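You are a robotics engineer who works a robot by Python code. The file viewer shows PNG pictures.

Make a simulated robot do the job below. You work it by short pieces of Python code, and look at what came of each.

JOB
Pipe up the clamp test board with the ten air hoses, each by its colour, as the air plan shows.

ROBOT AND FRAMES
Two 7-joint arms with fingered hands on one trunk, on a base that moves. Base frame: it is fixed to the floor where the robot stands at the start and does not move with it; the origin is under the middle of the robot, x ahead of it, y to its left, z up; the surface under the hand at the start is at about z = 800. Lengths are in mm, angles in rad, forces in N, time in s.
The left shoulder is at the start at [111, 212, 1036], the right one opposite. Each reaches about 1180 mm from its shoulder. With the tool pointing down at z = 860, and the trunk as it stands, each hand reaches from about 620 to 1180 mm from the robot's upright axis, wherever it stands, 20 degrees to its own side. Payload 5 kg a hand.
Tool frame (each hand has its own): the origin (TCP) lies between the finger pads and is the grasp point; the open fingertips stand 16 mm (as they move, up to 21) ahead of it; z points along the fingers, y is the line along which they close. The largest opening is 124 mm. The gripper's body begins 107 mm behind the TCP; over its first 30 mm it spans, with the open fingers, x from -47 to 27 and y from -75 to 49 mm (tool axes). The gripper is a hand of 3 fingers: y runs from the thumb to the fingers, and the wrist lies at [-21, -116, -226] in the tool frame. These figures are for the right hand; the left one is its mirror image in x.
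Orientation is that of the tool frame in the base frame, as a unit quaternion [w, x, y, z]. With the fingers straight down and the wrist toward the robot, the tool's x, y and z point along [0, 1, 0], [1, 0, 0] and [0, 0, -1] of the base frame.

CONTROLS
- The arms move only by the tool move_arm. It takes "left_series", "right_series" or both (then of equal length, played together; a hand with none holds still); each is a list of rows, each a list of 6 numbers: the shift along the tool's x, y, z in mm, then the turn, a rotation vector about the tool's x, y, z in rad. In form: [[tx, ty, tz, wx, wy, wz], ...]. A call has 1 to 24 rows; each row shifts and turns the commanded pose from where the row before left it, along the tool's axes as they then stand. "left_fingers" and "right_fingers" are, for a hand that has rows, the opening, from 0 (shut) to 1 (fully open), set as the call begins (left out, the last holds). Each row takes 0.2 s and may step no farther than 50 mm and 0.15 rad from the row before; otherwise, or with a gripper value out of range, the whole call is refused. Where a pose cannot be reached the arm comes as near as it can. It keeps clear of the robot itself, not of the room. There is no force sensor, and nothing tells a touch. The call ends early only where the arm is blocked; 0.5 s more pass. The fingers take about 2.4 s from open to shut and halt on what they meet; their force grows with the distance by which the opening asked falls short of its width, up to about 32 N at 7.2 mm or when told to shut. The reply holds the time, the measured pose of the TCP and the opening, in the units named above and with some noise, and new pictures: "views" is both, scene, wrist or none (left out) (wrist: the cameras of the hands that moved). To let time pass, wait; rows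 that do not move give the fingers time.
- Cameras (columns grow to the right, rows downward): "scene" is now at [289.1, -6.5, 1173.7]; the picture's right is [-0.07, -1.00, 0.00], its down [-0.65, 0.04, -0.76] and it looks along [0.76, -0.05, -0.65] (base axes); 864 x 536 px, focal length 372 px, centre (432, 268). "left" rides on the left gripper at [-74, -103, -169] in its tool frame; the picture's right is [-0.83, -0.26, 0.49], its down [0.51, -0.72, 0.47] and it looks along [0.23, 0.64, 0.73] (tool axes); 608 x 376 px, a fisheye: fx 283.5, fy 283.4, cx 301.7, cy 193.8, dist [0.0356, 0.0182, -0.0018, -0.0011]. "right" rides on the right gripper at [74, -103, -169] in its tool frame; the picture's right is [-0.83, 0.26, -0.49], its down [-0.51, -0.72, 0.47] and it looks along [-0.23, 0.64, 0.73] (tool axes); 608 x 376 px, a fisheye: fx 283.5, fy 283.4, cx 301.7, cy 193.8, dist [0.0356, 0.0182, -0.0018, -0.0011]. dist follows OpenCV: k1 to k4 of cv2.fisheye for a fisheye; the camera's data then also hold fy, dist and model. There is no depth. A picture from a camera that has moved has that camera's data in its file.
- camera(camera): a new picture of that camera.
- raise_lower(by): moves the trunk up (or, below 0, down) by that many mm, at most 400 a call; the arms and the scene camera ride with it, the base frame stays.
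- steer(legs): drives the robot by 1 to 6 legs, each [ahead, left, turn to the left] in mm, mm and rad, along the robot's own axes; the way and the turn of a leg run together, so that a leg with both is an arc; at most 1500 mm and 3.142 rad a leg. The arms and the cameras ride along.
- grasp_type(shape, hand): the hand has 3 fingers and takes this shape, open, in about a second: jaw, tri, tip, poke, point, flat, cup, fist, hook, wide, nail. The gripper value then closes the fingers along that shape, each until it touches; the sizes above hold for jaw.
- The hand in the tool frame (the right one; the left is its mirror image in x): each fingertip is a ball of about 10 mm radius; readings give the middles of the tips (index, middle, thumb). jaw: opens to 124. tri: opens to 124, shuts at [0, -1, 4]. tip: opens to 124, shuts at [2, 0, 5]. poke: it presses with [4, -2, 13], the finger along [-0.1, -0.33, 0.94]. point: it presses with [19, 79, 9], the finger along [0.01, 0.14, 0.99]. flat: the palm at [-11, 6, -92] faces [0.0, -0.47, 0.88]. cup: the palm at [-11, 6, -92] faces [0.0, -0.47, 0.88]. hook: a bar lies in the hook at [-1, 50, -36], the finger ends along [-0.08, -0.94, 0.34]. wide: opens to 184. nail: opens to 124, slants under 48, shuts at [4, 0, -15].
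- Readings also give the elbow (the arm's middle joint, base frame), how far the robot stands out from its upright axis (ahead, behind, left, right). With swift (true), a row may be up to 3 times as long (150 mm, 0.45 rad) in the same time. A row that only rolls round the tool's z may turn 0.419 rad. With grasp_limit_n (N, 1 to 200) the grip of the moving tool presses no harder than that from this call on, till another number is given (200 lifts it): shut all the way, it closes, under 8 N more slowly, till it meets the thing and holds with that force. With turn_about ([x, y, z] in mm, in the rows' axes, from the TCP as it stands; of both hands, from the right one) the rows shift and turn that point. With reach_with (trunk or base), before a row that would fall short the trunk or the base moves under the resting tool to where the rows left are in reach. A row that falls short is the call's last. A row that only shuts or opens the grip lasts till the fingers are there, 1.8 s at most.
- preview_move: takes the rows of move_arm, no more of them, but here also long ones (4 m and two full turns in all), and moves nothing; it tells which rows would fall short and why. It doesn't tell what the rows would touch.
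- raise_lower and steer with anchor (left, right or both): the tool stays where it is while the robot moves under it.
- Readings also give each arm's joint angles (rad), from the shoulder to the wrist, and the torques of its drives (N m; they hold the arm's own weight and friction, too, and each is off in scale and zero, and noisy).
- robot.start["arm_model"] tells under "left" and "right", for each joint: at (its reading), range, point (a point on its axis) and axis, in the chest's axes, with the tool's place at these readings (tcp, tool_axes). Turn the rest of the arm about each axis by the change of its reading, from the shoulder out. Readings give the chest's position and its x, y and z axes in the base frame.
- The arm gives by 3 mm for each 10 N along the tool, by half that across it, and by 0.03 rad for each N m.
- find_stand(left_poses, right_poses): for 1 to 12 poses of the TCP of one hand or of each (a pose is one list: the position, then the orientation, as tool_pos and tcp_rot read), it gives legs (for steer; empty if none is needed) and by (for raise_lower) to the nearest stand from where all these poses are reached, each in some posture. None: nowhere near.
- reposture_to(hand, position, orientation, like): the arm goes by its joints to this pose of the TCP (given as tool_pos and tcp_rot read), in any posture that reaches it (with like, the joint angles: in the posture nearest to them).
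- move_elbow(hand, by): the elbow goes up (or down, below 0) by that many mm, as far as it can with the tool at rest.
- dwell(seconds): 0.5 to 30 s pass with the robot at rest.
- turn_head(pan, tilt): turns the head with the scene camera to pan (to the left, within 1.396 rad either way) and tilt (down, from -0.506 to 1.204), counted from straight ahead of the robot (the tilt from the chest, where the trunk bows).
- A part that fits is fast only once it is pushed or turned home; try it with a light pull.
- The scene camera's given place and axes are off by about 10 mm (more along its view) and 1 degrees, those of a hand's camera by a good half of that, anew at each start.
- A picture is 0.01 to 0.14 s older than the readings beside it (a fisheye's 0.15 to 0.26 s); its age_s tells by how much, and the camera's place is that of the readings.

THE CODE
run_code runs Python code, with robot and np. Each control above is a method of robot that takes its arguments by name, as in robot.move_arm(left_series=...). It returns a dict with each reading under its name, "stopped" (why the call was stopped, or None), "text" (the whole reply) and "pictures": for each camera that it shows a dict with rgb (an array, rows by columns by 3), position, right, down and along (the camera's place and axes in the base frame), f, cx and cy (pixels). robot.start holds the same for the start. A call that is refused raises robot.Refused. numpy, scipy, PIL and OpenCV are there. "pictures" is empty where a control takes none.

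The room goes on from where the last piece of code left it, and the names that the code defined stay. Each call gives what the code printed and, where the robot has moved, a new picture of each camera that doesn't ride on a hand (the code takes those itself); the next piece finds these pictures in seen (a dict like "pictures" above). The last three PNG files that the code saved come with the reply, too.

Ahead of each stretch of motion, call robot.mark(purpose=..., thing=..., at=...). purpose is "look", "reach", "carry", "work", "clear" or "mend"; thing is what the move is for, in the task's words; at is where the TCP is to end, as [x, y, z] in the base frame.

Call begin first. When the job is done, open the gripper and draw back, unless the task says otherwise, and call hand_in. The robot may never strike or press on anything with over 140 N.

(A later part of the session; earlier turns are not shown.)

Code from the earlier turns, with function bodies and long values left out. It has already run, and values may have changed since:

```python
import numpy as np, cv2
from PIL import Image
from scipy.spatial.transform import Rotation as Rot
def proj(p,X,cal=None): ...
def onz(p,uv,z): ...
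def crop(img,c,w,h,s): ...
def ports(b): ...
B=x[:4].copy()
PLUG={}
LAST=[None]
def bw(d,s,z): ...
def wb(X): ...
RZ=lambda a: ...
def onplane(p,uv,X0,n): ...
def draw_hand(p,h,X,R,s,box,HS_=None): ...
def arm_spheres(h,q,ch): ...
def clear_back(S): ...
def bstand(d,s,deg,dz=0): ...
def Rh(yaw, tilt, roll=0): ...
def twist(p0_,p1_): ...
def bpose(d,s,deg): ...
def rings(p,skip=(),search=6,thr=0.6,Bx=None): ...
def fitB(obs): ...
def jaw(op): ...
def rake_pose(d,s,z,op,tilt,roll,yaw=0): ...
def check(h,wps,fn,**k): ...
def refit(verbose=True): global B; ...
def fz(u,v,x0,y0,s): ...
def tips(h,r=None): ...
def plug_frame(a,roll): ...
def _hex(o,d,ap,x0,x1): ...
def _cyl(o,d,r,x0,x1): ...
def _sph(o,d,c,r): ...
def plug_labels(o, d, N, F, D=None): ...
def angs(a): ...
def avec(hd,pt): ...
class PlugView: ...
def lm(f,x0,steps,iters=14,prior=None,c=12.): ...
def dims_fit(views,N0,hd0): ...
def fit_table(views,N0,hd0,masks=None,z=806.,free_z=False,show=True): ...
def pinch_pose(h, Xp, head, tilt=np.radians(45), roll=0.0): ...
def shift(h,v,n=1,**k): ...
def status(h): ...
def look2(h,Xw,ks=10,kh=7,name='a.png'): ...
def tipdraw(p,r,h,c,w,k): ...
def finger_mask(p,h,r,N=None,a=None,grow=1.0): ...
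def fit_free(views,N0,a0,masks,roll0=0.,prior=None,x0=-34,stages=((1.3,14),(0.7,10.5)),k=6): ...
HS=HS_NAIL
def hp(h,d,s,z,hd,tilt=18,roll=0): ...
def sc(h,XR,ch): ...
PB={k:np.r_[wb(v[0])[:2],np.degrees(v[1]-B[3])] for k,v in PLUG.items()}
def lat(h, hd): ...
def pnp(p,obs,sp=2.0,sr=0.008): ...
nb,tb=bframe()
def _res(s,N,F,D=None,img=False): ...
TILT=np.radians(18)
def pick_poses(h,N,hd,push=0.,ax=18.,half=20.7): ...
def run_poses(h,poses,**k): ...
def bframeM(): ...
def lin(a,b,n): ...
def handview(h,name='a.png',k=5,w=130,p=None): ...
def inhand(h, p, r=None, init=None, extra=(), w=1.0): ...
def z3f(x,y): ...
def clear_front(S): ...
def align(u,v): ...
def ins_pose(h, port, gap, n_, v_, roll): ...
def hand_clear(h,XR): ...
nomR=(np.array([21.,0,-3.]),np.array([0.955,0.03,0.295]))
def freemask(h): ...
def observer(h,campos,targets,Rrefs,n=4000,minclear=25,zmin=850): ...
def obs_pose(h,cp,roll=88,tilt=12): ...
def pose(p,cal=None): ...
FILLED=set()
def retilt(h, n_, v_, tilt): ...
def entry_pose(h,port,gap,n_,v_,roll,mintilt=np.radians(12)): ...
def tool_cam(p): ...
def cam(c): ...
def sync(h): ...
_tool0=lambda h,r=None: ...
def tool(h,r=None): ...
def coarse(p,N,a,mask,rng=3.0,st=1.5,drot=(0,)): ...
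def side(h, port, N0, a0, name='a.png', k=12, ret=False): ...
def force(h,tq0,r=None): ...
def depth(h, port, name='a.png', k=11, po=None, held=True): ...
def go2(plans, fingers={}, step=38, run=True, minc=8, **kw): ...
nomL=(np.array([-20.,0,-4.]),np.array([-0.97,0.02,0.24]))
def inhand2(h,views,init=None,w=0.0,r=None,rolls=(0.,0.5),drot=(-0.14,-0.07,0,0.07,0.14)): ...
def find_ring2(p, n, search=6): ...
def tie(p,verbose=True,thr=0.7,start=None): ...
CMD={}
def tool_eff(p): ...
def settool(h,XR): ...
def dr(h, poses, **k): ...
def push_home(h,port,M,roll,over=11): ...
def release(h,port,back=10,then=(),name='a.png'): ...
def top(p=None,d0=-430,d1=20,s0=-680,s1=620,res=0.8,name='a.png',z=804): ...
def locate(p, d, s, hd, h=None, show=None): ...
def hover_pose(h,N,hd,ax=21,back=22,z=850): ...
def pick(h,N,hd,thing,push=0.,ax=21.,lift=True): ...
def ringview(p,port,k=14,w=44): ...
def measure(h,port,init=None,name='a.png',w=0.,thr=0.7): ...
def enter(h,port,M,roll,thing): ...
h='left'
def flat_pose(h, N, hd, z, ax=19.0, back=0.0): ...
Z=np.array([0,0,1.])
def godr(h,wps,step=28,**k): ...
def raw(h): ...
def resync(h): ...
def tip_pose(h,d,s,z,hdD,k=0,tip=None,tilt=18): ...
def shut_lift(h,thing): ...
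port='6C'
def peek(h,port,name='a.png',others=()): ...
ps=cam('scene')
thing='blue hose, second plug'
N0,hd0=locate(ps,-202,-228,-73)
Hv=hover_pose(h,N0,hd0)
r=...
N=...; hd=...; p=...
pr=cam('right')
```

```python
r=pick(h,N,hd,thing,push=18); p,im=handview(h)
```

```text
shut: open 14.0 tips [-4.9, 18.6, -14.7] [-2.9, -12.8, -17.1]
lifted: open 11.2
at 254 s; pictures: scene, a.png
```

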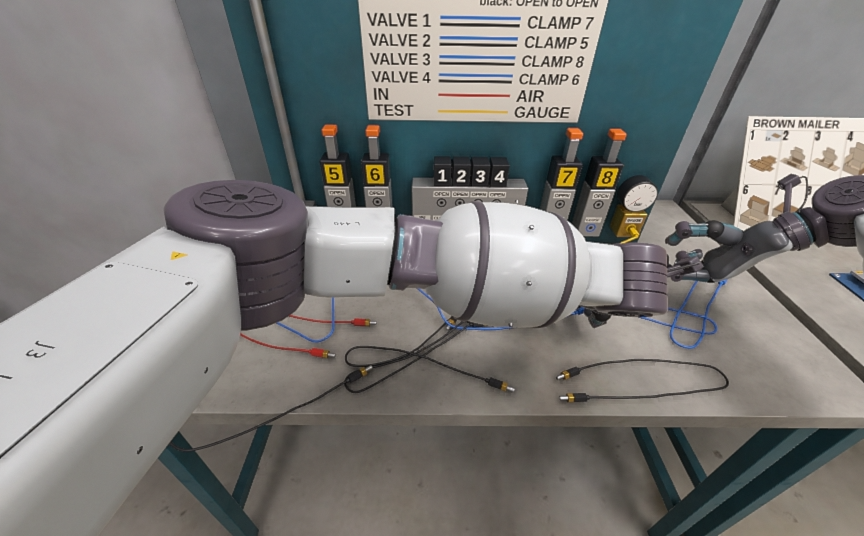

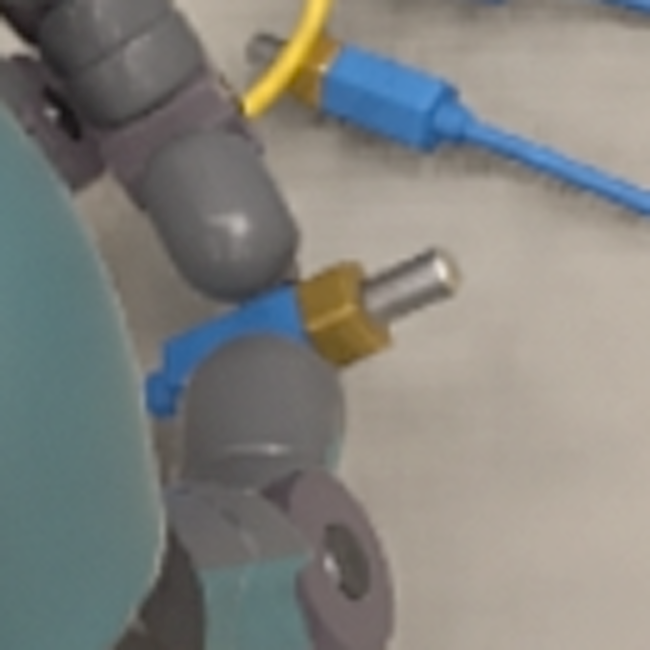

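```python
pw=cam(h); tie(pw); pr=cam('right'); tie(pr); cmd_keep=CMD[h]; CMD[h]=tool_eff(pw); settool(h,CMD[h])
v0=np.array([-np.cos(-.1),0,np.sin(-.1)])
n_,v_,ims=inhand2(h,[pw,pr],init=(np.array([-17,2,-9.]),v0))
c=proj(pr,CMD[h][0])[0]
Image.fromarray(np.hstack(ims+[cv2.resize(crop(pr['rgb'],c,66,66,5),(330,330))])).save('a.png'); print(LAST[0]['left_fingertips'])
```

```text
left rings ['AIR', '5O', '6O', 'IN', '1O', '2O', '3O', '4O', '1C', '2C', '3C', '4C', '7C', '8C'] rms 0.04 cal [-1.5  6.5  4.3] [0.15 0.07 0.24]
right rings ['4O', '7O', '7C', '8O', '8C'] rms 0.01 cal [-3.6  2.1  2.9] [0.07 0.35 0.51]
in hand: nut [-18.    1.3  -6.3] axis [-0.99 -0.1   0.07] seat [-4.5  2.8 -7.2] roll 17 cost 1.12 | yaw -76.0 pitch 14.5 | one-view tip off [-1.1 -0.5  2.5]
[[-4.0, 17.0, -14.6], [11.6, -3.7, -65.3], [-2.9, -12.8, -17.1]]
at 254 s; pictures: a.png
```

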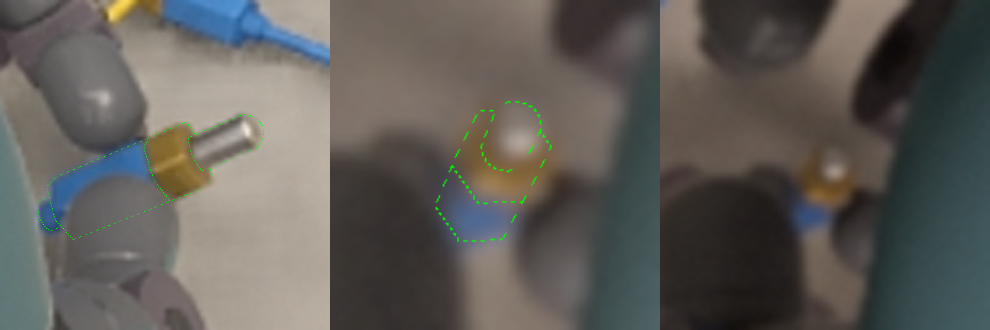

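```python
X,R=CMD[h]; a=avec(hd,0); l=lat(h,hd)
robot.mark(purpose="mend", thing=thing+" (poor grip)", at=(X-32*Z).tolist())
zt=tips(h)[[0,2],2].mean(); dz=812-zt; print(dz)
dr(h,lin((X,R),(X+dz*Z,R),3)); dr(h,[CMD[h]],left_fingers=0.17)
p,im=handview(h); tie(p); CMD[h]=tool_eff(p); settool(h,CMD[h]); print(tips(h)[[0,2],2])
Ng=X+R@n_; N,hd=locate(p,*wb(Ng)[:2],-76,h=h,show='b.png')
G=N-21*avec(hd,0); print(((G-tips(h)[[0,2]].mean(0))@np.array([a,l]).T).round(1))
```

```text
-31.83476111917639
left rings ['AIR', '5O', '6O', 'IN', '1O', '2O', '3O', '1C', '2C', '3C', '4C', '7C'] rms 0.05 cal [-0.6  7.7  4.4] [0.11 0.03 0.34]
[812.03 812.31]
plug at [-219.8 -224.2  806. ] heading -70.4 cost 1.15
[-4.2  3.2]
at 257 s; pictures: scene, a.png, b.png
```

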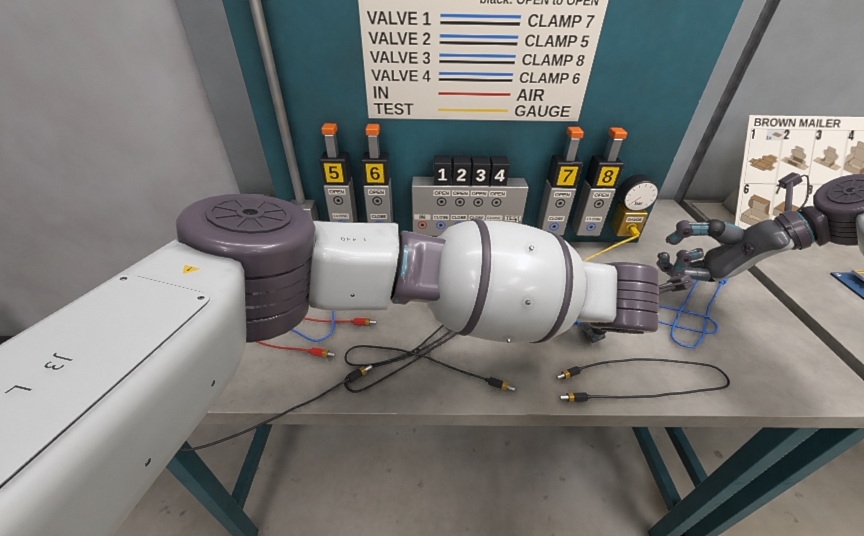

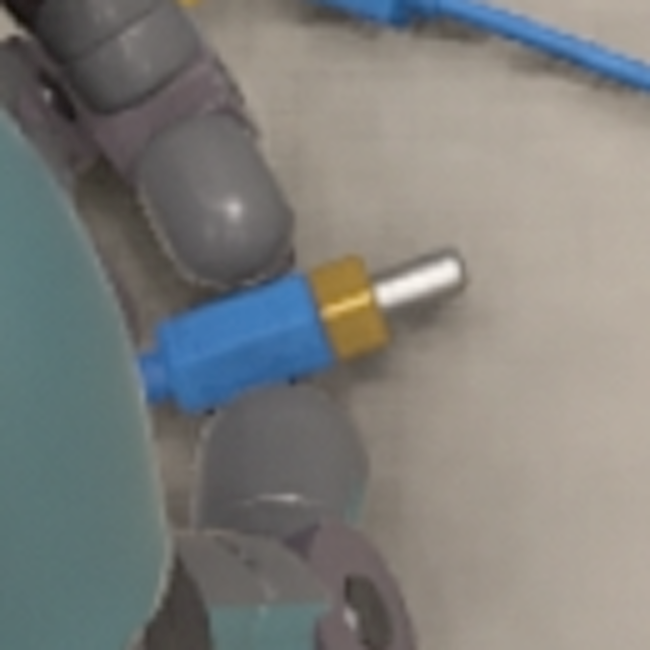

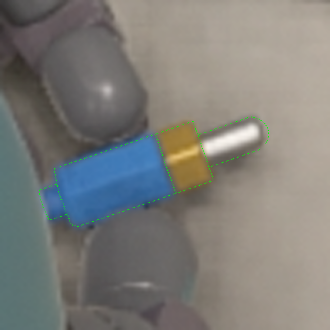

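```python
X,R=CMD[h]; G=np.array([N[0],N[1],0])-21.5*avec(hd,0)
dr(h,[(X+3.5*l+1*Z,R),pinch_pose(h,G+Z*813,hd,TILT),pinch_pose(h,G+Z*810.3,hd,TILT)])
r=shut_lift(h,thing); p,im=handview(h)
```

```text
shut: open 11.0 tips [-6.3, 14.0, -15.5] [-3.0, -17.6, -17.3]
lifted: open 7.0
at 260 s; pictures: scene, a.png
```

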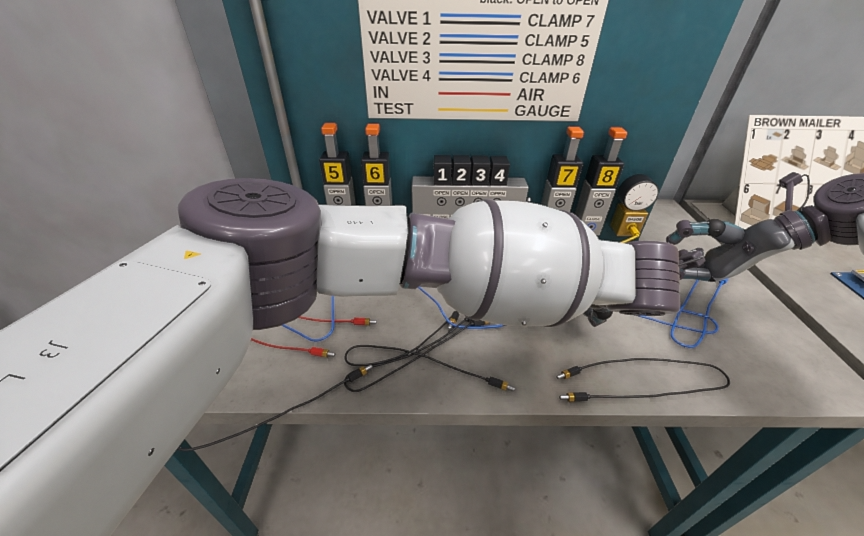

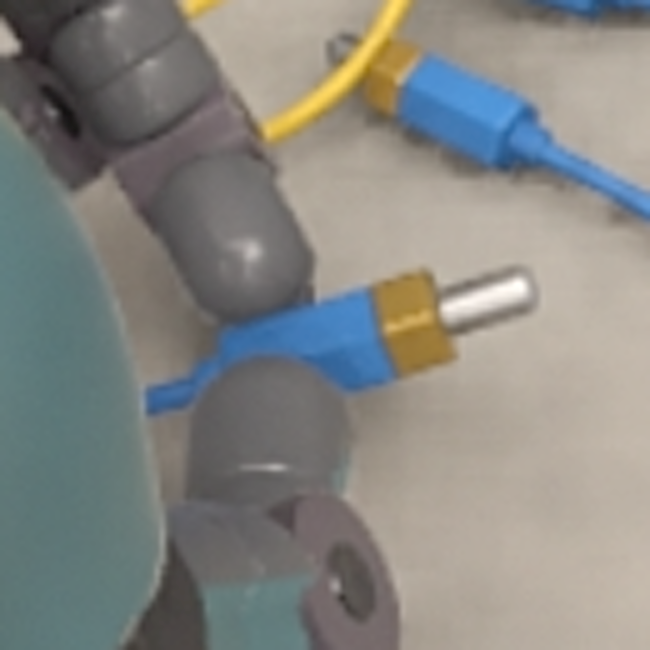

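```python
def plug_clear(h,XR,skip=()):
    m=np.array([1 if h=='left' else -1,1,1]); S=np.array([np.r_[XR[0]+XR[1]@(c[:3]*m),c[3]] for c in HS]); out={}
    for n in FILLED:
        if n in skip: continue
        Q=(S[:,:3]-ports(B)[n])@bframeM().T; dd=np.maximum(-34-Q[:,0],0)
        out[n]=round(float((np.sqrt(dd**2+Q[:,1]**2+Q[:,2]**2)-S[:,3]-7).min()),1)
    return {k:v for k,v in out.items() if v<40}
port='4C'; roll=-42
print(plug_clear(h,ins_pose(h,port,-14,*nomL,roll)))
XR=ins_pose(h,port,28,*nomL,roll)
robot.mark(purpose="carry", thing="blue hose, second plug to valve 4 CLOSE", at=XR[0].tolist())
r=go2({'left':[hp(h,-205,-135,890,-48,18,-15),hp(h,-125,-62,890,-10,16,-38),XR]},grasp_limit_n=15)
if r: M=measure(h,port,init=(np.array([-24.5,-1.2,-3]),np.array([-0.975,0,0.22])))
```

```text
{'TEST': 20.9}
left rows 13 clear board/parts/bench [58. 47. 40.]
between arms 148
left err [-0.4 -0.  -0.9] q [ 1.88  0.11 -1.3   1.05  1.13 -1.47  2.61] open 5.1
in hand: nut [-26.9  -1.4  -3.6] axis [-0.99 -0.05  0.15] seat [-4.5 -0.2 -7. ] roll 11 cost 1.33 | yaw 0.3 pitch 6.9 | one-view tip off [-0.1  0.  -1.2]
  rings ['2O', '3O', '4O', '1C', '2C', '3C', '4C', '7C'] 5 tip from 4C [-22.2  -1.    4.6]
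at 264 s; pictures: scene, a.png
```

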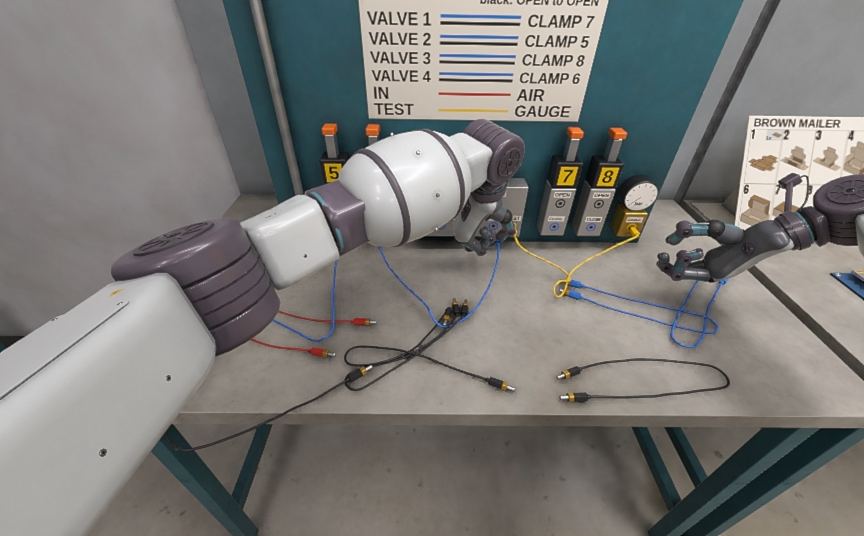

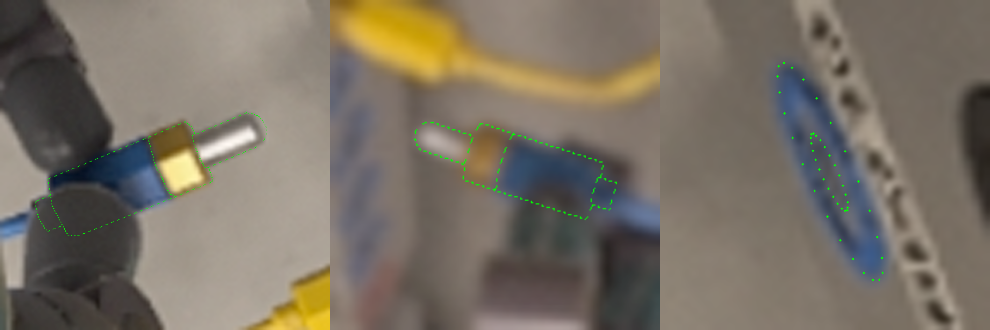

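```python
src='''
def enter(h,port,M,roll,thing,g1=-5.5):
    M['thing']=thing
    E=[entry_pose(h,port,g,M['n'],M['v'],roll) for g in (12,5,g1)]
    robot.mark(purpose="carry", thing=thing+" into "+port, at=E[2][0].tolist())
    pre=[E[0]]
    k=int(np.ceil(Rot.from_matrix(CMD[h][1].T@E[0][1]).magnitude()/0.09))
    if k>1: pre=lin(CMD[h],E[0],k)
    dr(h,pre+[E[1]]+lin(E[1],E[2],3)); F=force(h,M['tq']); print('entered: F',F.round(1)); d,i2=depth(h,port,None); peek(h,port,others=[i2]); return F,d
def home(h,port,M,roll,over=11):
    F=push_home(h,port,M,roll,over); d,i2=depth(h,port,None); peek(h,port,others=[i2]); return F,d
'''
open('lib24.py','w').write(src); exec(src)
F,d=enter(h,port,M,roll,thing)
```

```text
entered: F [ 0.1 -0.3 -0.3]
  depth: nut 10.0 mm before the face, pitch 7, cost 2.28
at 265 s; pictures: scene, a.png
```

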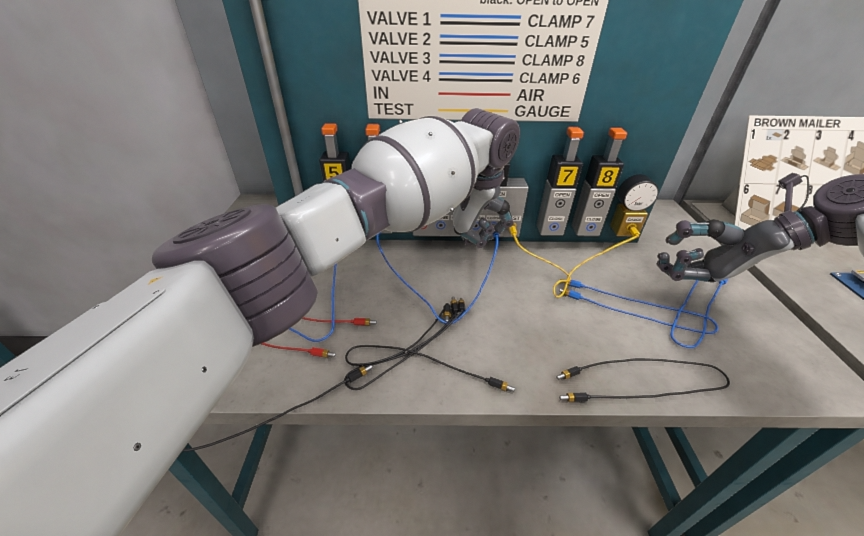

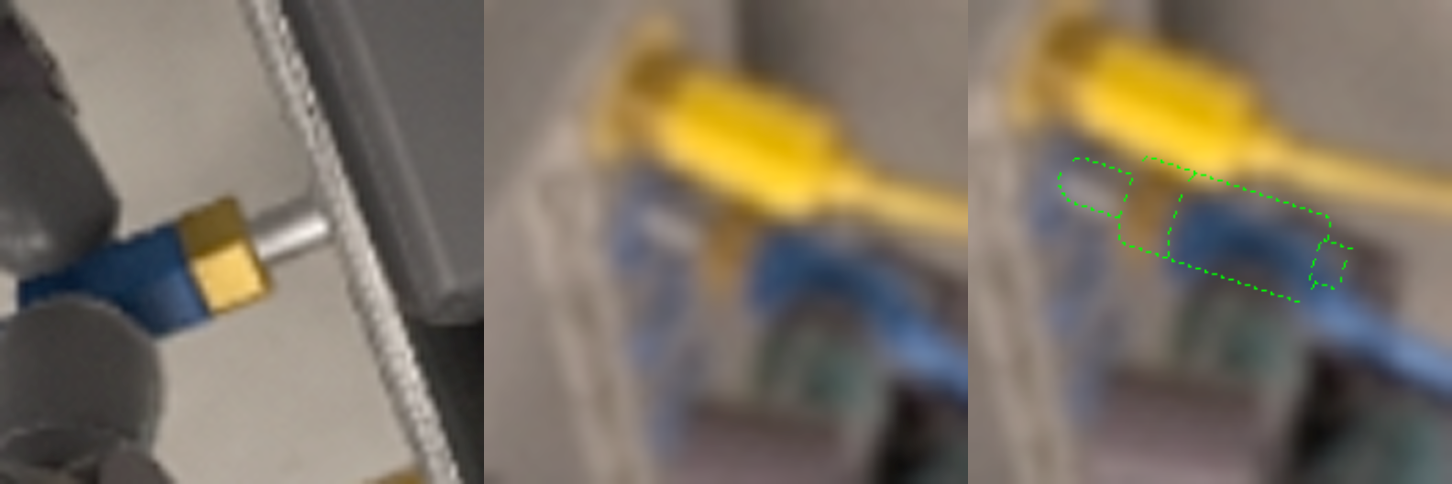

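```python
F,d=home(h,port,M,roll)
```

```text
pushed: F [13.1 -0.3  3.5] tips [-6.3, 13.4, -12.6] [0.5, -13.3, -16.8]
  depth: nut 12.0 mm before the face, pitch 7, cost 2.12
at 266 s; pictures: scene, a.png
```

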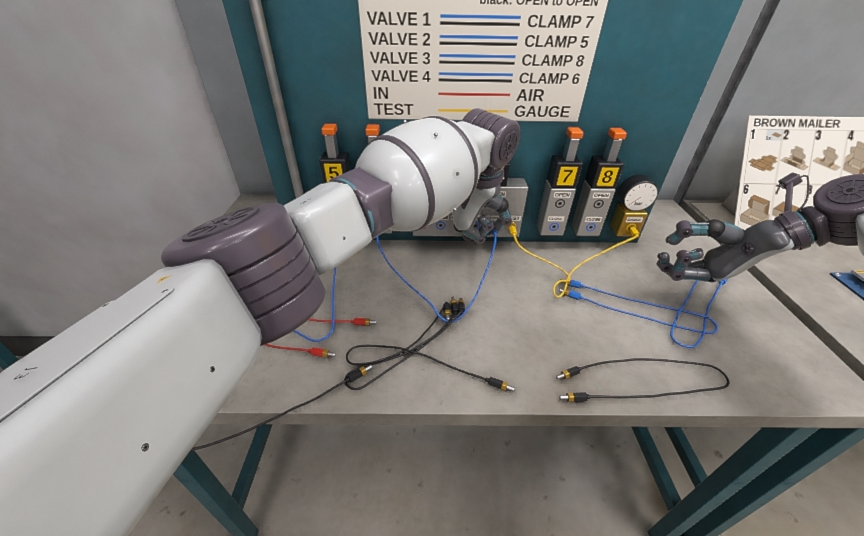

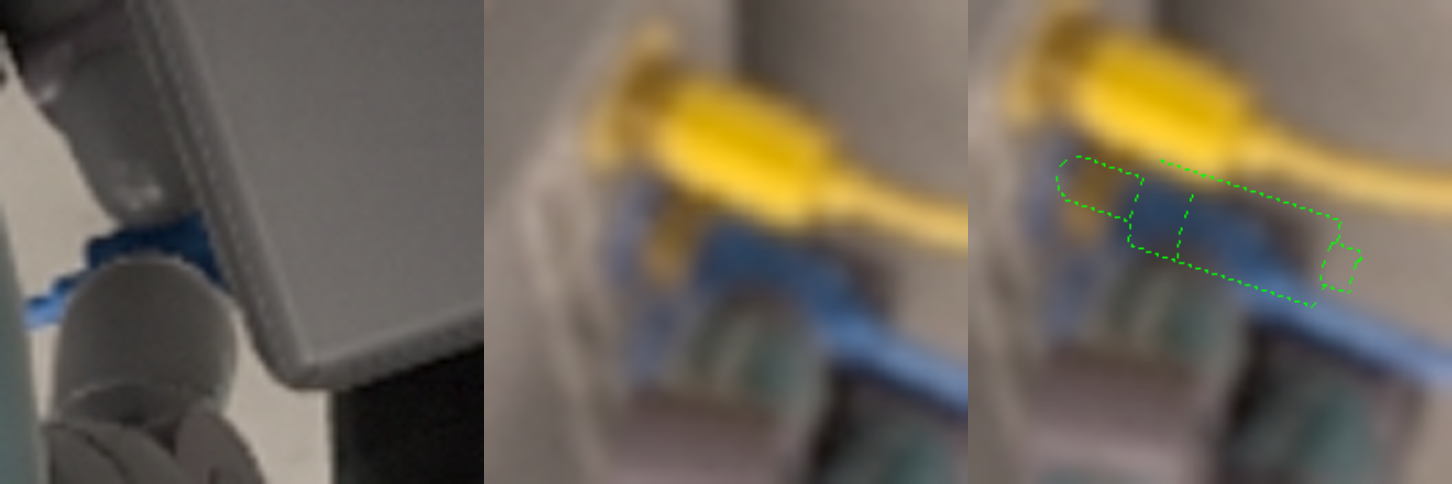

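```python
X,R=CMD[h]; dr(h,[(X+2.5*nb-0.7*Z,R)]); print(force(h,M['tq']).round(1))
release(h,port,back=9)
```

```text
[17.7 -2.4  3.5]
unloaded F [-5.4  1.   1.3] opened 21.0
  depth: nut -0.0 mm before the face, pitch 0, cost 1.84
  depth: nut 0.5 mm before the face, pitch -3, cost 1.41
at 270 s; pictures: scene, a.png
```

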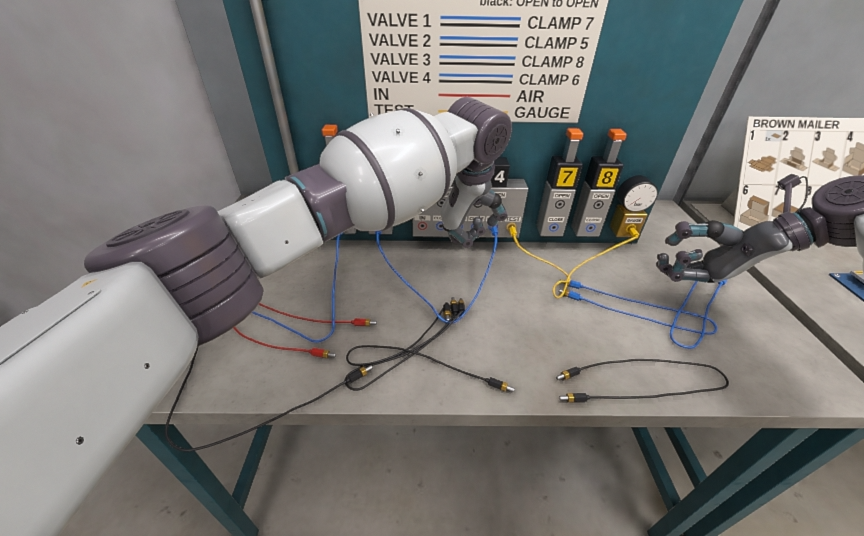

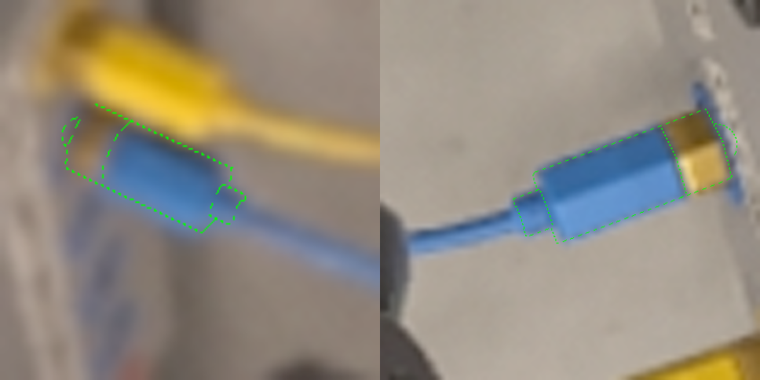

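```python
ps=cam('scene'); pr=cam('right'); tie(pr); pl=cam('left'); tie(pl)
def colmask(p,col):
    I=p['rgb'].astype(float); R_,G_,B_=I[...,0],I[...,1],I[...,2]
    if col=='y': return (np.minimum(R_,G_*1.15)-B_)/(I.mean(2)+20)
    if col=='b': return (B_-R_)/(I.mean(2)+20)
    if col=='r': return (R_-G_)/(I.mean(2)+20)
def carve(views,col,dr_,sr,zr,st=2.,thr=0.45):
    G=np.stack(np.meshgrid(np.arange(*dr_,st),np.arange(*sr,st),np.arange(*zr,st),indexing='ij'),-1).reshape(-1,3)
    W=B[:3]*[1,1,0]+G[:,:1]*nb+G[:,1:2]*tb+G[:,2:]*Z; s=np.ones(len(G))*9
    for p in views:
        uv=proj(p,W).astype(np.float32); m=colmask(p,col).astype(np.float32)
        from scipy.ndimage import map_coordinates
        s=np.minimum(s,map_coordinates(m,[uv[:,1],uv[:,0]],order=1,cval=0))
    return G[s>thr]
Y=carve([ps,pr],'y',(-200,-30),(-380,-100),(800,885))
for s_ in range(-380,-100,15):
    k=(Y[:,1]>=s_)&(Y[:,1]<s_+15); q=Y[k]
    if len(q):
        from scipy.cluster.hierarchy import fclusterdata
        lb=fclusterdata(q,5,criterion='distance') if len(q)>1 else np.ones(1)
        print(s_,[q[lb==i].mean(0).round().tolist() for i in np.unique(lb)])
NE1,hE1=locate(ps,-112,-216,72); NE2,hE2=locate(ps,-145,-205,66)
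top(ps,-330,0,-620,-100,0.45,name='a.png');
```

```text
right rings ['4O', '7O', '7C', '8O', '8C'] rms 0.04 cal [-3.8  2.2  2.9] [0.08 0.39 0.61]
left rings ['IN', '1O', '2O', '3O', '4O', '1C', '2C', '3C'] rms 0.04 cal [-1.8  7.4  6.1] [0.15 0.31 0.24]
-380 [[-39.0, -372.0, 876.0]]
-365 [[-45.0, -358.0, 871.0]]
-350 [[-49.0, -343.0, 866.0]]
-335 [[-49.0, -328.0, 857.0]]
-320 [[-53.0, -313.0, 851.0]]
-305 [[-61.0, -299.0, 848.0]]
-290 [[-104.0, -278.0, 882.0], [-59.0, -278.0, 830.0], [-72.0, -286.0, 851.0]]
-275 [[-103.0, -270.0, 878.0], [-65.0, -266.0, 829.0], [-68.0, -274.0, 838.0], [-82.0, -274.0, 854.0]]
-260 [[-103.0, -248.0, 858.0], [-80.0, -255.0, 836.0]]
-245 [[-103.0, -242.0, 853.0], [-94.0, -236.0, 833.0]]
-230 [[-105.0, -223.0, 830.0]]
-215 [[-128.0, -206.0, 822.0], [-100.0, -204.0, 826.0]]
-200 [[-146.0, -193.0, 823.0], [-98.0, -198.0, 830.0], [-96.0, -190.0, 834.0]]
-185 [[-150.0, -181.0, 819.0], [-91.0, -173.0, 841.0]]
-170 [[-165.0, -168.0, 829.0], [-88.0, -162.0, 844.0]]
-155 [[-86.0, -149.0, 850.0]]
-140 [[-80.0, -130.0, 858.0]]
-125 [[-73.0, -117.0, 864.0]]
-110 [[-48.0, -105.0, 873.0]]
plug at [-111.5 -212.6  806. ] heading 66.4 cost 4.93
plug at [-143.8 -201.6  806. ] heading 56.6 cost 5.63
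at 270 s; pictures: a.png
```

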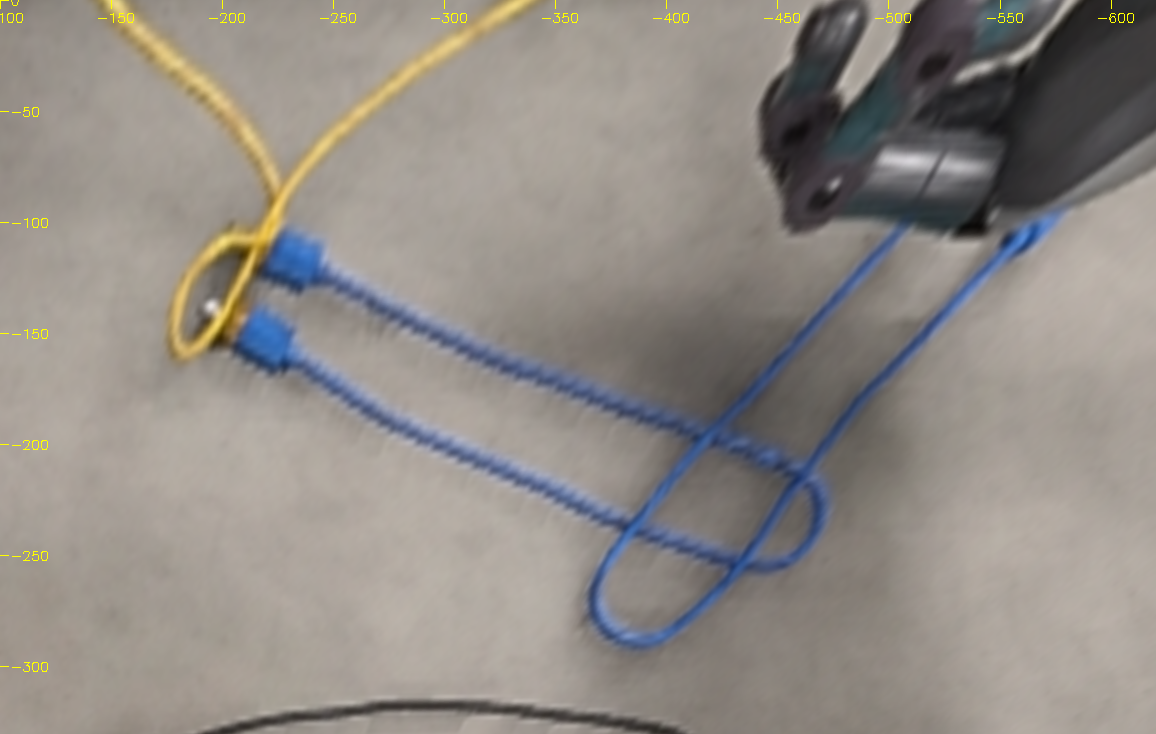

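```python
for k_ in ('left',): CMD[k_]=LAST[0]['left_raw']; settool(k_,CMD[k_])
h='right'
def tip_pose(h,d,s,z,hdD,k=0,tip=None,tilt=18,roll=0):
    R=hp(h,0,0,800,hdD,tilt,roll)[1]; t=np.array(LAST[0][h+'_fingertips'][k] if tip is None else tip); return bw(d,s,z)-R@t,R
Hv=tip_pose(h,-150,-250,872,80,tip=[1.5,37.2,-8.5],roll=7)
robot.mark(purpose="reach", thing="blue plugs under the yellow hose", at=tip_pose(h,-135,-228,816,80,tip=[1.5,37.2,-8.5],roll=7)[0].tolist())
X,R=tool('left')
r=go2({'right':[hp(h,-185,-320,915,40,15,45),Hv],'left':[(X+30*Z+50*tb-40*nb,R),obs_pose('left',(-120,190,1040))]},fingers={'right':0.45})
if r:
    p=cam(h); tie(p); CMD[h]=tool_eff(p); settool(h,CMD[h]); print(r['right_fingertips'])
    Image.fromarray(cv2.resize(p['rgb'][60:,100:450],None,fx=3,fy=3,interpolation=cv2.INTER_CUBIC)).save('a.png')
    print(PLUG.keys(), PB)
```

```text
left rows 17 clear board/parts/bench [59. 53. 65.]
right rows 17 clear board/parts/bench [140. 116.  67.]
between arms 233
right err [ 0.6 -0.8 -0.2] q [ 1.72  1.09 -1.24  1.77  1.06 -1.06  1.15] open 55.6
left err [ 1.1 -0.9 -1.9] q [ 1.5   0.52 -0.91  1.58  1.5  -1.1   2.54] open 20.9
right rings ['IN', '1O', '2O', '3O', '4O', '1C', '2C', '3C', '7O', '7C', '8O', '8C'] rms 0.04 cal [-2.8  3.5  2.9] [0.1  0.39 0.55]
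[[1.8, 37.8, -8.5], [-13.4, -3.9, -57.1], [0.9, -38.2, -10.1]]
dict_keys(['red1', 'red2', 'B1', 'B2', 'G1', 'G2', 'D1', 'D2', 'E1', 'E2', 'F1', 'F2', 'C1', 'C2', 'A1', 'A2', 'Y1', 'Y2']) {'red1': array([-268.33,  269.41, -110.03]), 'red2': array([-307.57,  282.28, -107.37]), 'B1': array([-291.39,  177.52,   84.94]), 'B2': array([-333.24,  184.33,   83.55]), 'G1': array([-354.54, -155.86,   90.84]), 'G2': array([-393.34, -155.22,   93.14]), 'D1': array([-236.81, -229.32, -104.56]), 'D2': array([-273.54, -220.92, -111.92]), 'E1': array([-120.67, -232.82,   71.72]), 'E2': array([-157.82, -217.05,   71.51]), 'F1': array([ -74.79, -533.69,  -45.85]), 'F2': array([-102.29, -563.26,  -44.78]), 'C1': array([-93.14, -73.57,  -9.24]), 'C2': array([ -99.3 , -111.48,  -10.57]), 'A1': array([-105.25,  101.04,  -79.02]), 'A2': array([-144.27,   90.37,  -78.2 ]), 'Y1': array([-76.93, 225.3 ,  27.63]), 'Y2': array([-97.45, 258.63,  29.18])}
at 274 s; pictures: scene, a.png
```

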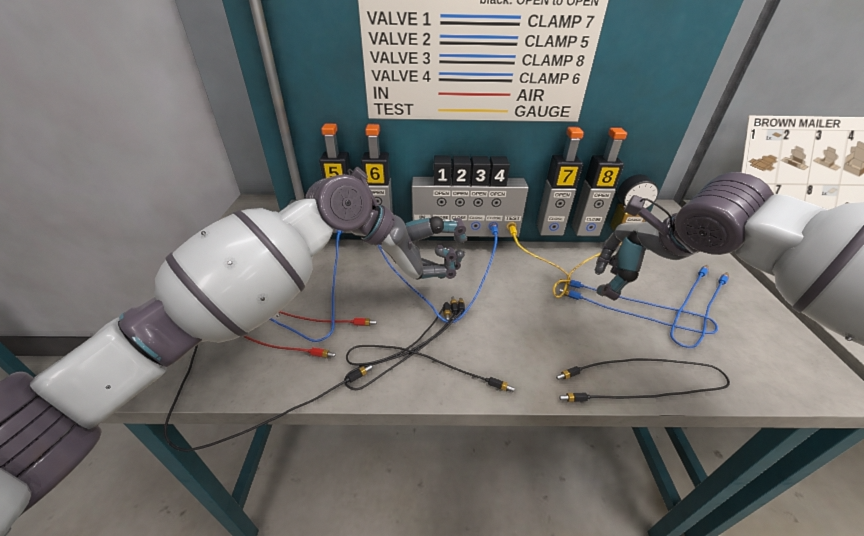

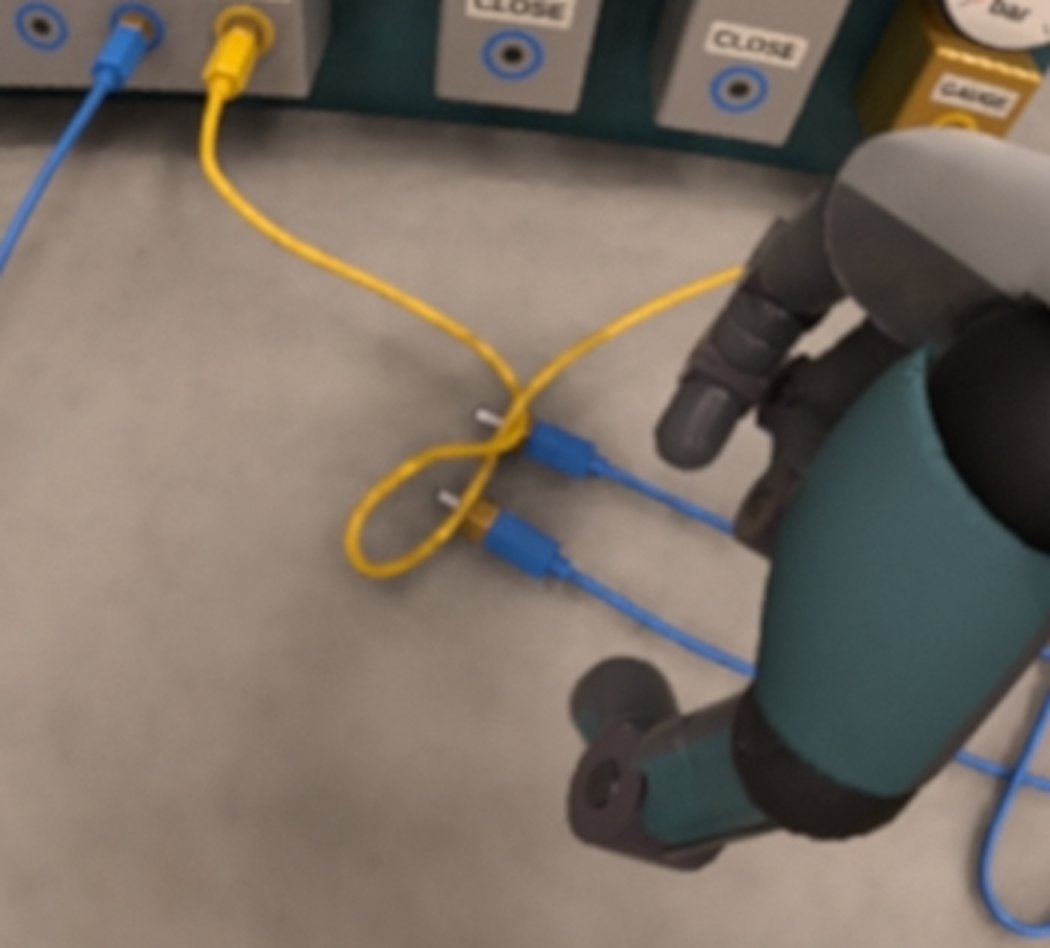

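```python
px=lambda u,v:(np.array([u,v])+.5)/3-.5+[100,60]
for nm,uv in (('E2f',(495,531)),('E2r',(552,562)),('E1f',(533,438)),('E1r',(592,462))): print(nm,wb(onz(p,px(*uv),806)[0]).round(1))
e2=wb(onz(p,px(526,548),806)[0]); e1=wb(onz(p,px(566,451),806)[0]); print(e1,e2)
tp=lambda d,s,z,hdD=80:tip_pose(h,d,s,z,hdD,roll=7)
d0=e2[0]+18.5; s0=e2[1]-6
robot.mark(purpose="work", thing="front blue plug, slid out from under the yellow hose", at=tp(d0-97,s0-12,815)[0].tolist())
r=dr(h,lin(CMD[h],tp(d0,s0,836),2)+[tp(d0,s0,823),tp(d0-1,s0,815.5)]+[tp(d0-x,s0-12*x/97,815,80+8*x/97) for x in (14,36,60,82,97)])
X,R=CMD[h]
p=cam(h); Image.fromarray(cv2.resize(p['rgb'][60:,100:450],None,fx=3,fy=3,interpolation=cv2.INTER_CUBIC)).save('a.png')
```

```text
E2f [-151.8 -208.4  806. ]
E2r [-161.2 -226.8  806. ]
E1f [-116.7 -220.   806. ]
E1r [-124.2 -240.2  806. ]
[-120.75 -231.31  806.  ] [-156.96 -218.46  806.  ]
at 276 s; pictures: scene, a.png
```

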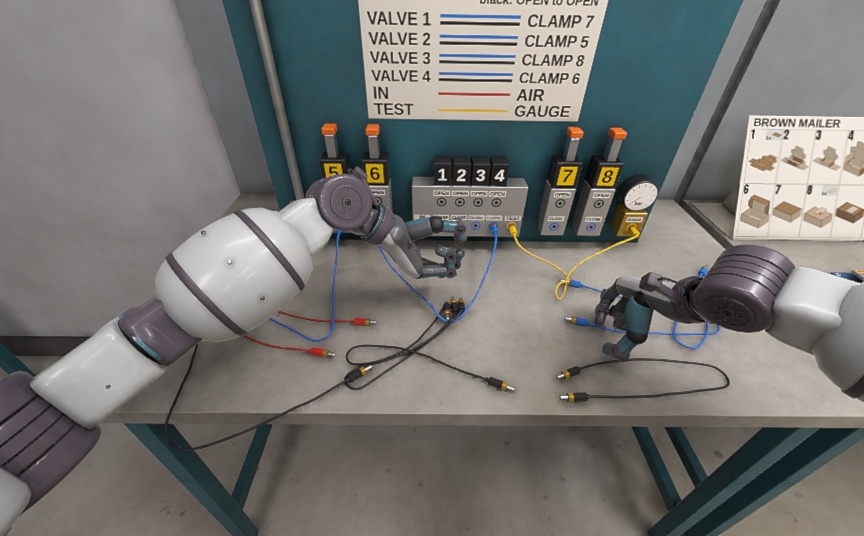

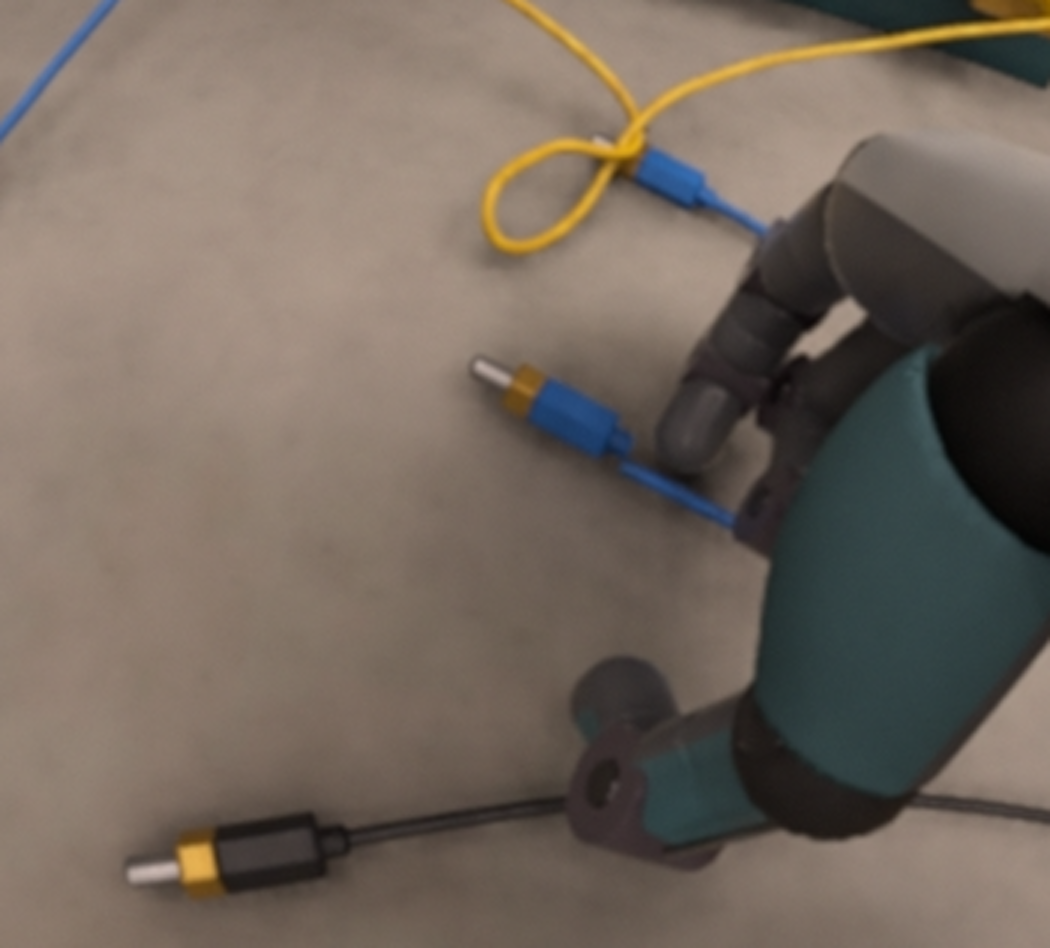

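```python
X,R=CMD[h]
robot.mark(purpose="work", thing="rear blue plug, slid out from under the yellow hose", at=tp(-150,-233,815)[0].tolist())
W=[(X+10*Z+3*nb,R),tp(-205,-255,838,84),tp(-160,-270,842,78),tp(-122,-272,836,74),tp(-110,-262,821,72),tp(-102,-243,816,72),tp(-102,-237,815.5,72),tp(-114,-235,815,74),tp(-132,-233,815,78),tp(-149,-233,815,80)]
r=dr(h,W)
Hv=hp(h,-170,-255,848,78,18,0)
robot.mark(purpose="reach", thing="second blue hose, first plug", at=hp(h,-165,-233,811,78,18,0)[0].tolist())
X,R=CMD[h]; dr(h,[(X+10*Z+2*nb-3*tb,R),(X+20*Z+4*nb-12*tb,R)]); r=dr(h,lin(CMD[h],Hv,4)+[Hv],right_fingers=0.16)
p=cam(h); tie(p); print(r['right_opening']); Image.fromarray(cv2.resize(p['rgb'][60:,100:450],None,fx=3,fy=3,interpolation=cv2.INTER_CUBIC)).save('a.png')
CMD[h]=tool_eff(p); settool(h,CMD[h])
```

```text
right rings ['1C', '2C', '3C', '7C', '8O', '8C'] rms 0.01 cal [-2.   4.2  2.6] [0.01 0.32 0.52]
22.2
at 281 s; pictures: scene, a.png
```

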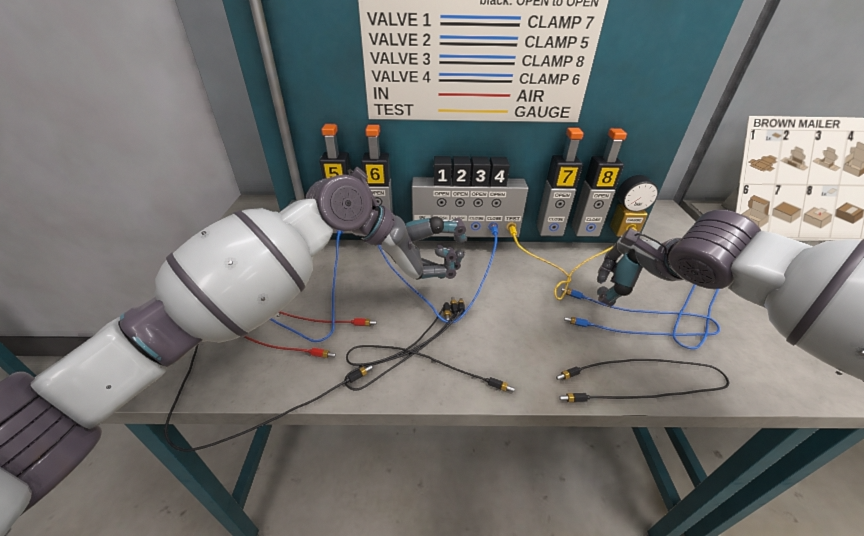

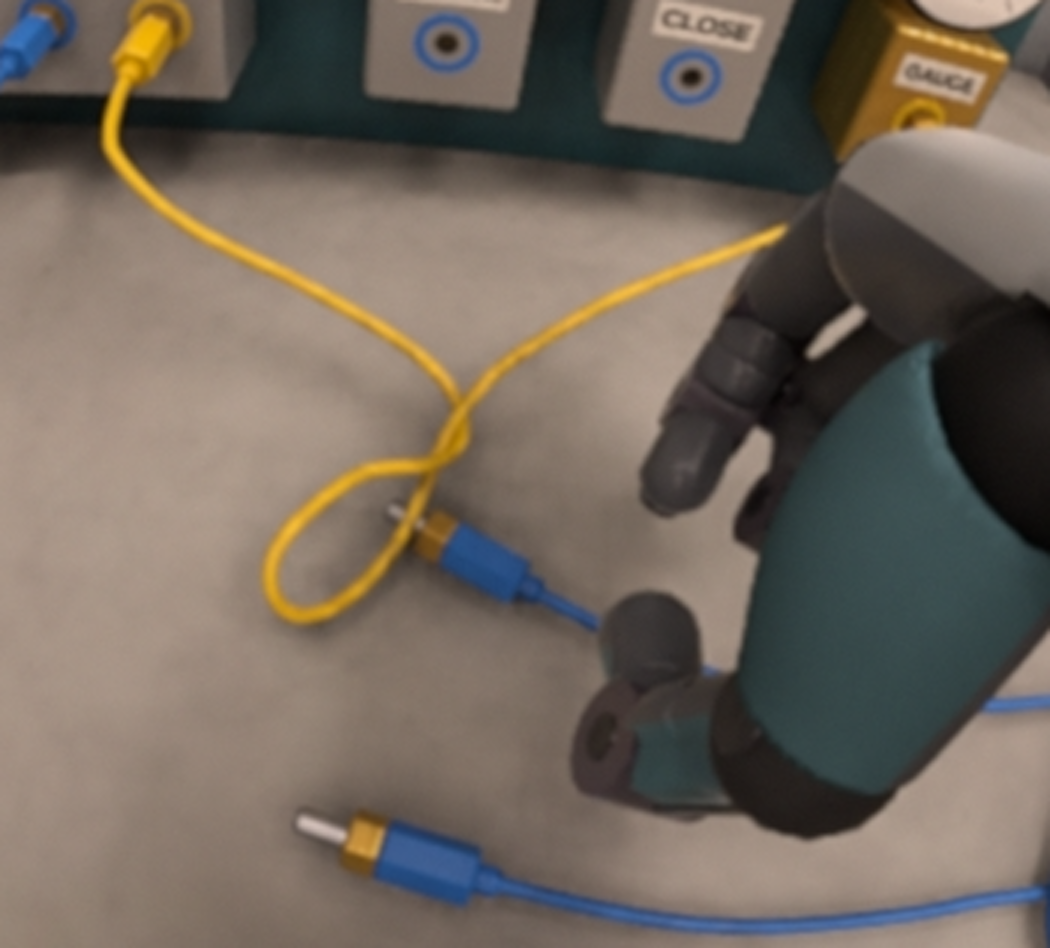

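```python
q=wb(onz(p,px(420,528),806)[0]); N,hd=locate(p,q[0],q[1],62,h=h,show='b.png')
thing="second blue hose, first plug"
r=pick(h,N,hd,thing,ax=20.5,lift=False)
X,R=CMD[h]; a=avec(hd,0); robot.mark(purpose="carry", thing=thing, at=(X+32*Z-24*a).tolist())
r=dr(h,[(X+4*Z,R),(X+7*Z-8*a,R),(X+11*Z-18*a,R),(X+20*Z-24*a,R),(X+32*Z-26*a,R)]); print(r['right_opening']); p,im=handview(h)
```

```text
plug at [-142.7 -206.5  806. ] heading 58.7 cost 3.02
shut: open 8.2 tips [6.5, 13.4, -15.3] [2.9, -16.2, -17.3]
6.9
at 285 s; pictures: scene, b.png, a.png
```

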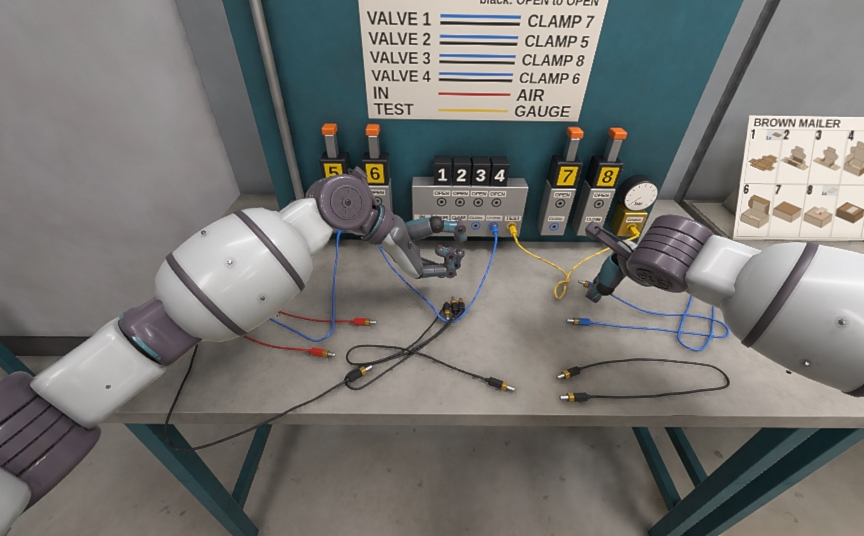

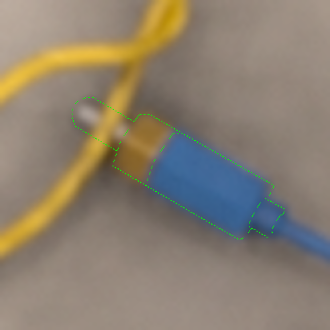

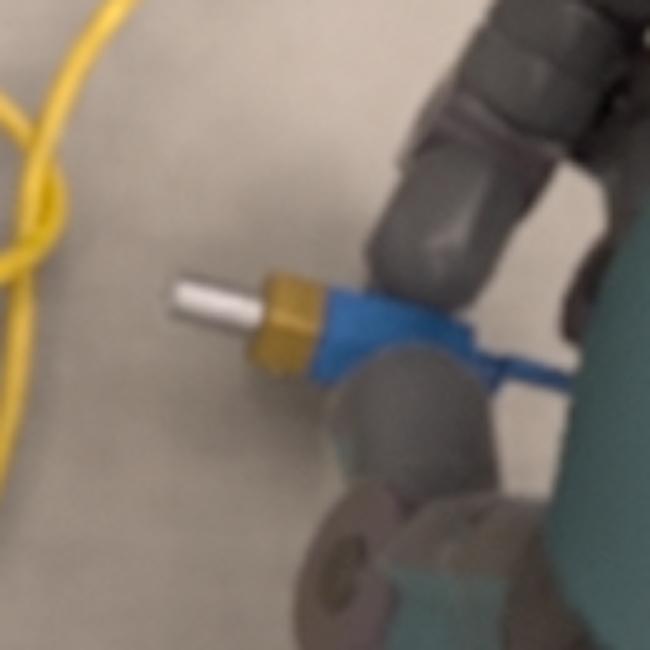

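```python
port='8C'; roll=20
print(plug_clear(h,ins_pose(h,port,-14,*nomR,roll)),hand_clear(h,ins_pose(h,port,-14,*nomR,roll)))
XR=ins_pose(h,port,27,*nomR,roll)
robot.mark(purpose="carry", thing=thing+" to clamp 8 CLOSE", at=XR[0].tolist())
r=go2({'right':[hp(h,-135,-275,892,25,17,14),XR]},grasp_limit_n=15)
if r: M=measure(h,port)
```

```text
{'GAUGE': 14.5} [29.  7. 65.]
right rows 9 clear board/parts/bench [70. 37. 42.]
between arms 184
right err [1.4 0.3 2.4] q [ 1.76  0.74 -1.11  1.3   0.87 -1.6   2.14] open 4.9
in hand: nut [22.6 -0.7 -6.9] axis [ 0.98 -0.05  0.2 ] seat [  4.5   0.3 -10.5] roll 6 cost 1.83 | yaw 2.4 pitch 6.9 | one-view tip off [-0.5 -0.8 -4. ]
  rings ['7O', '7C', '8O', '8C'] 11 tip from 8C [-25.3  -0.6   6.5]
at 287 s; pictures: scene, a.png
```

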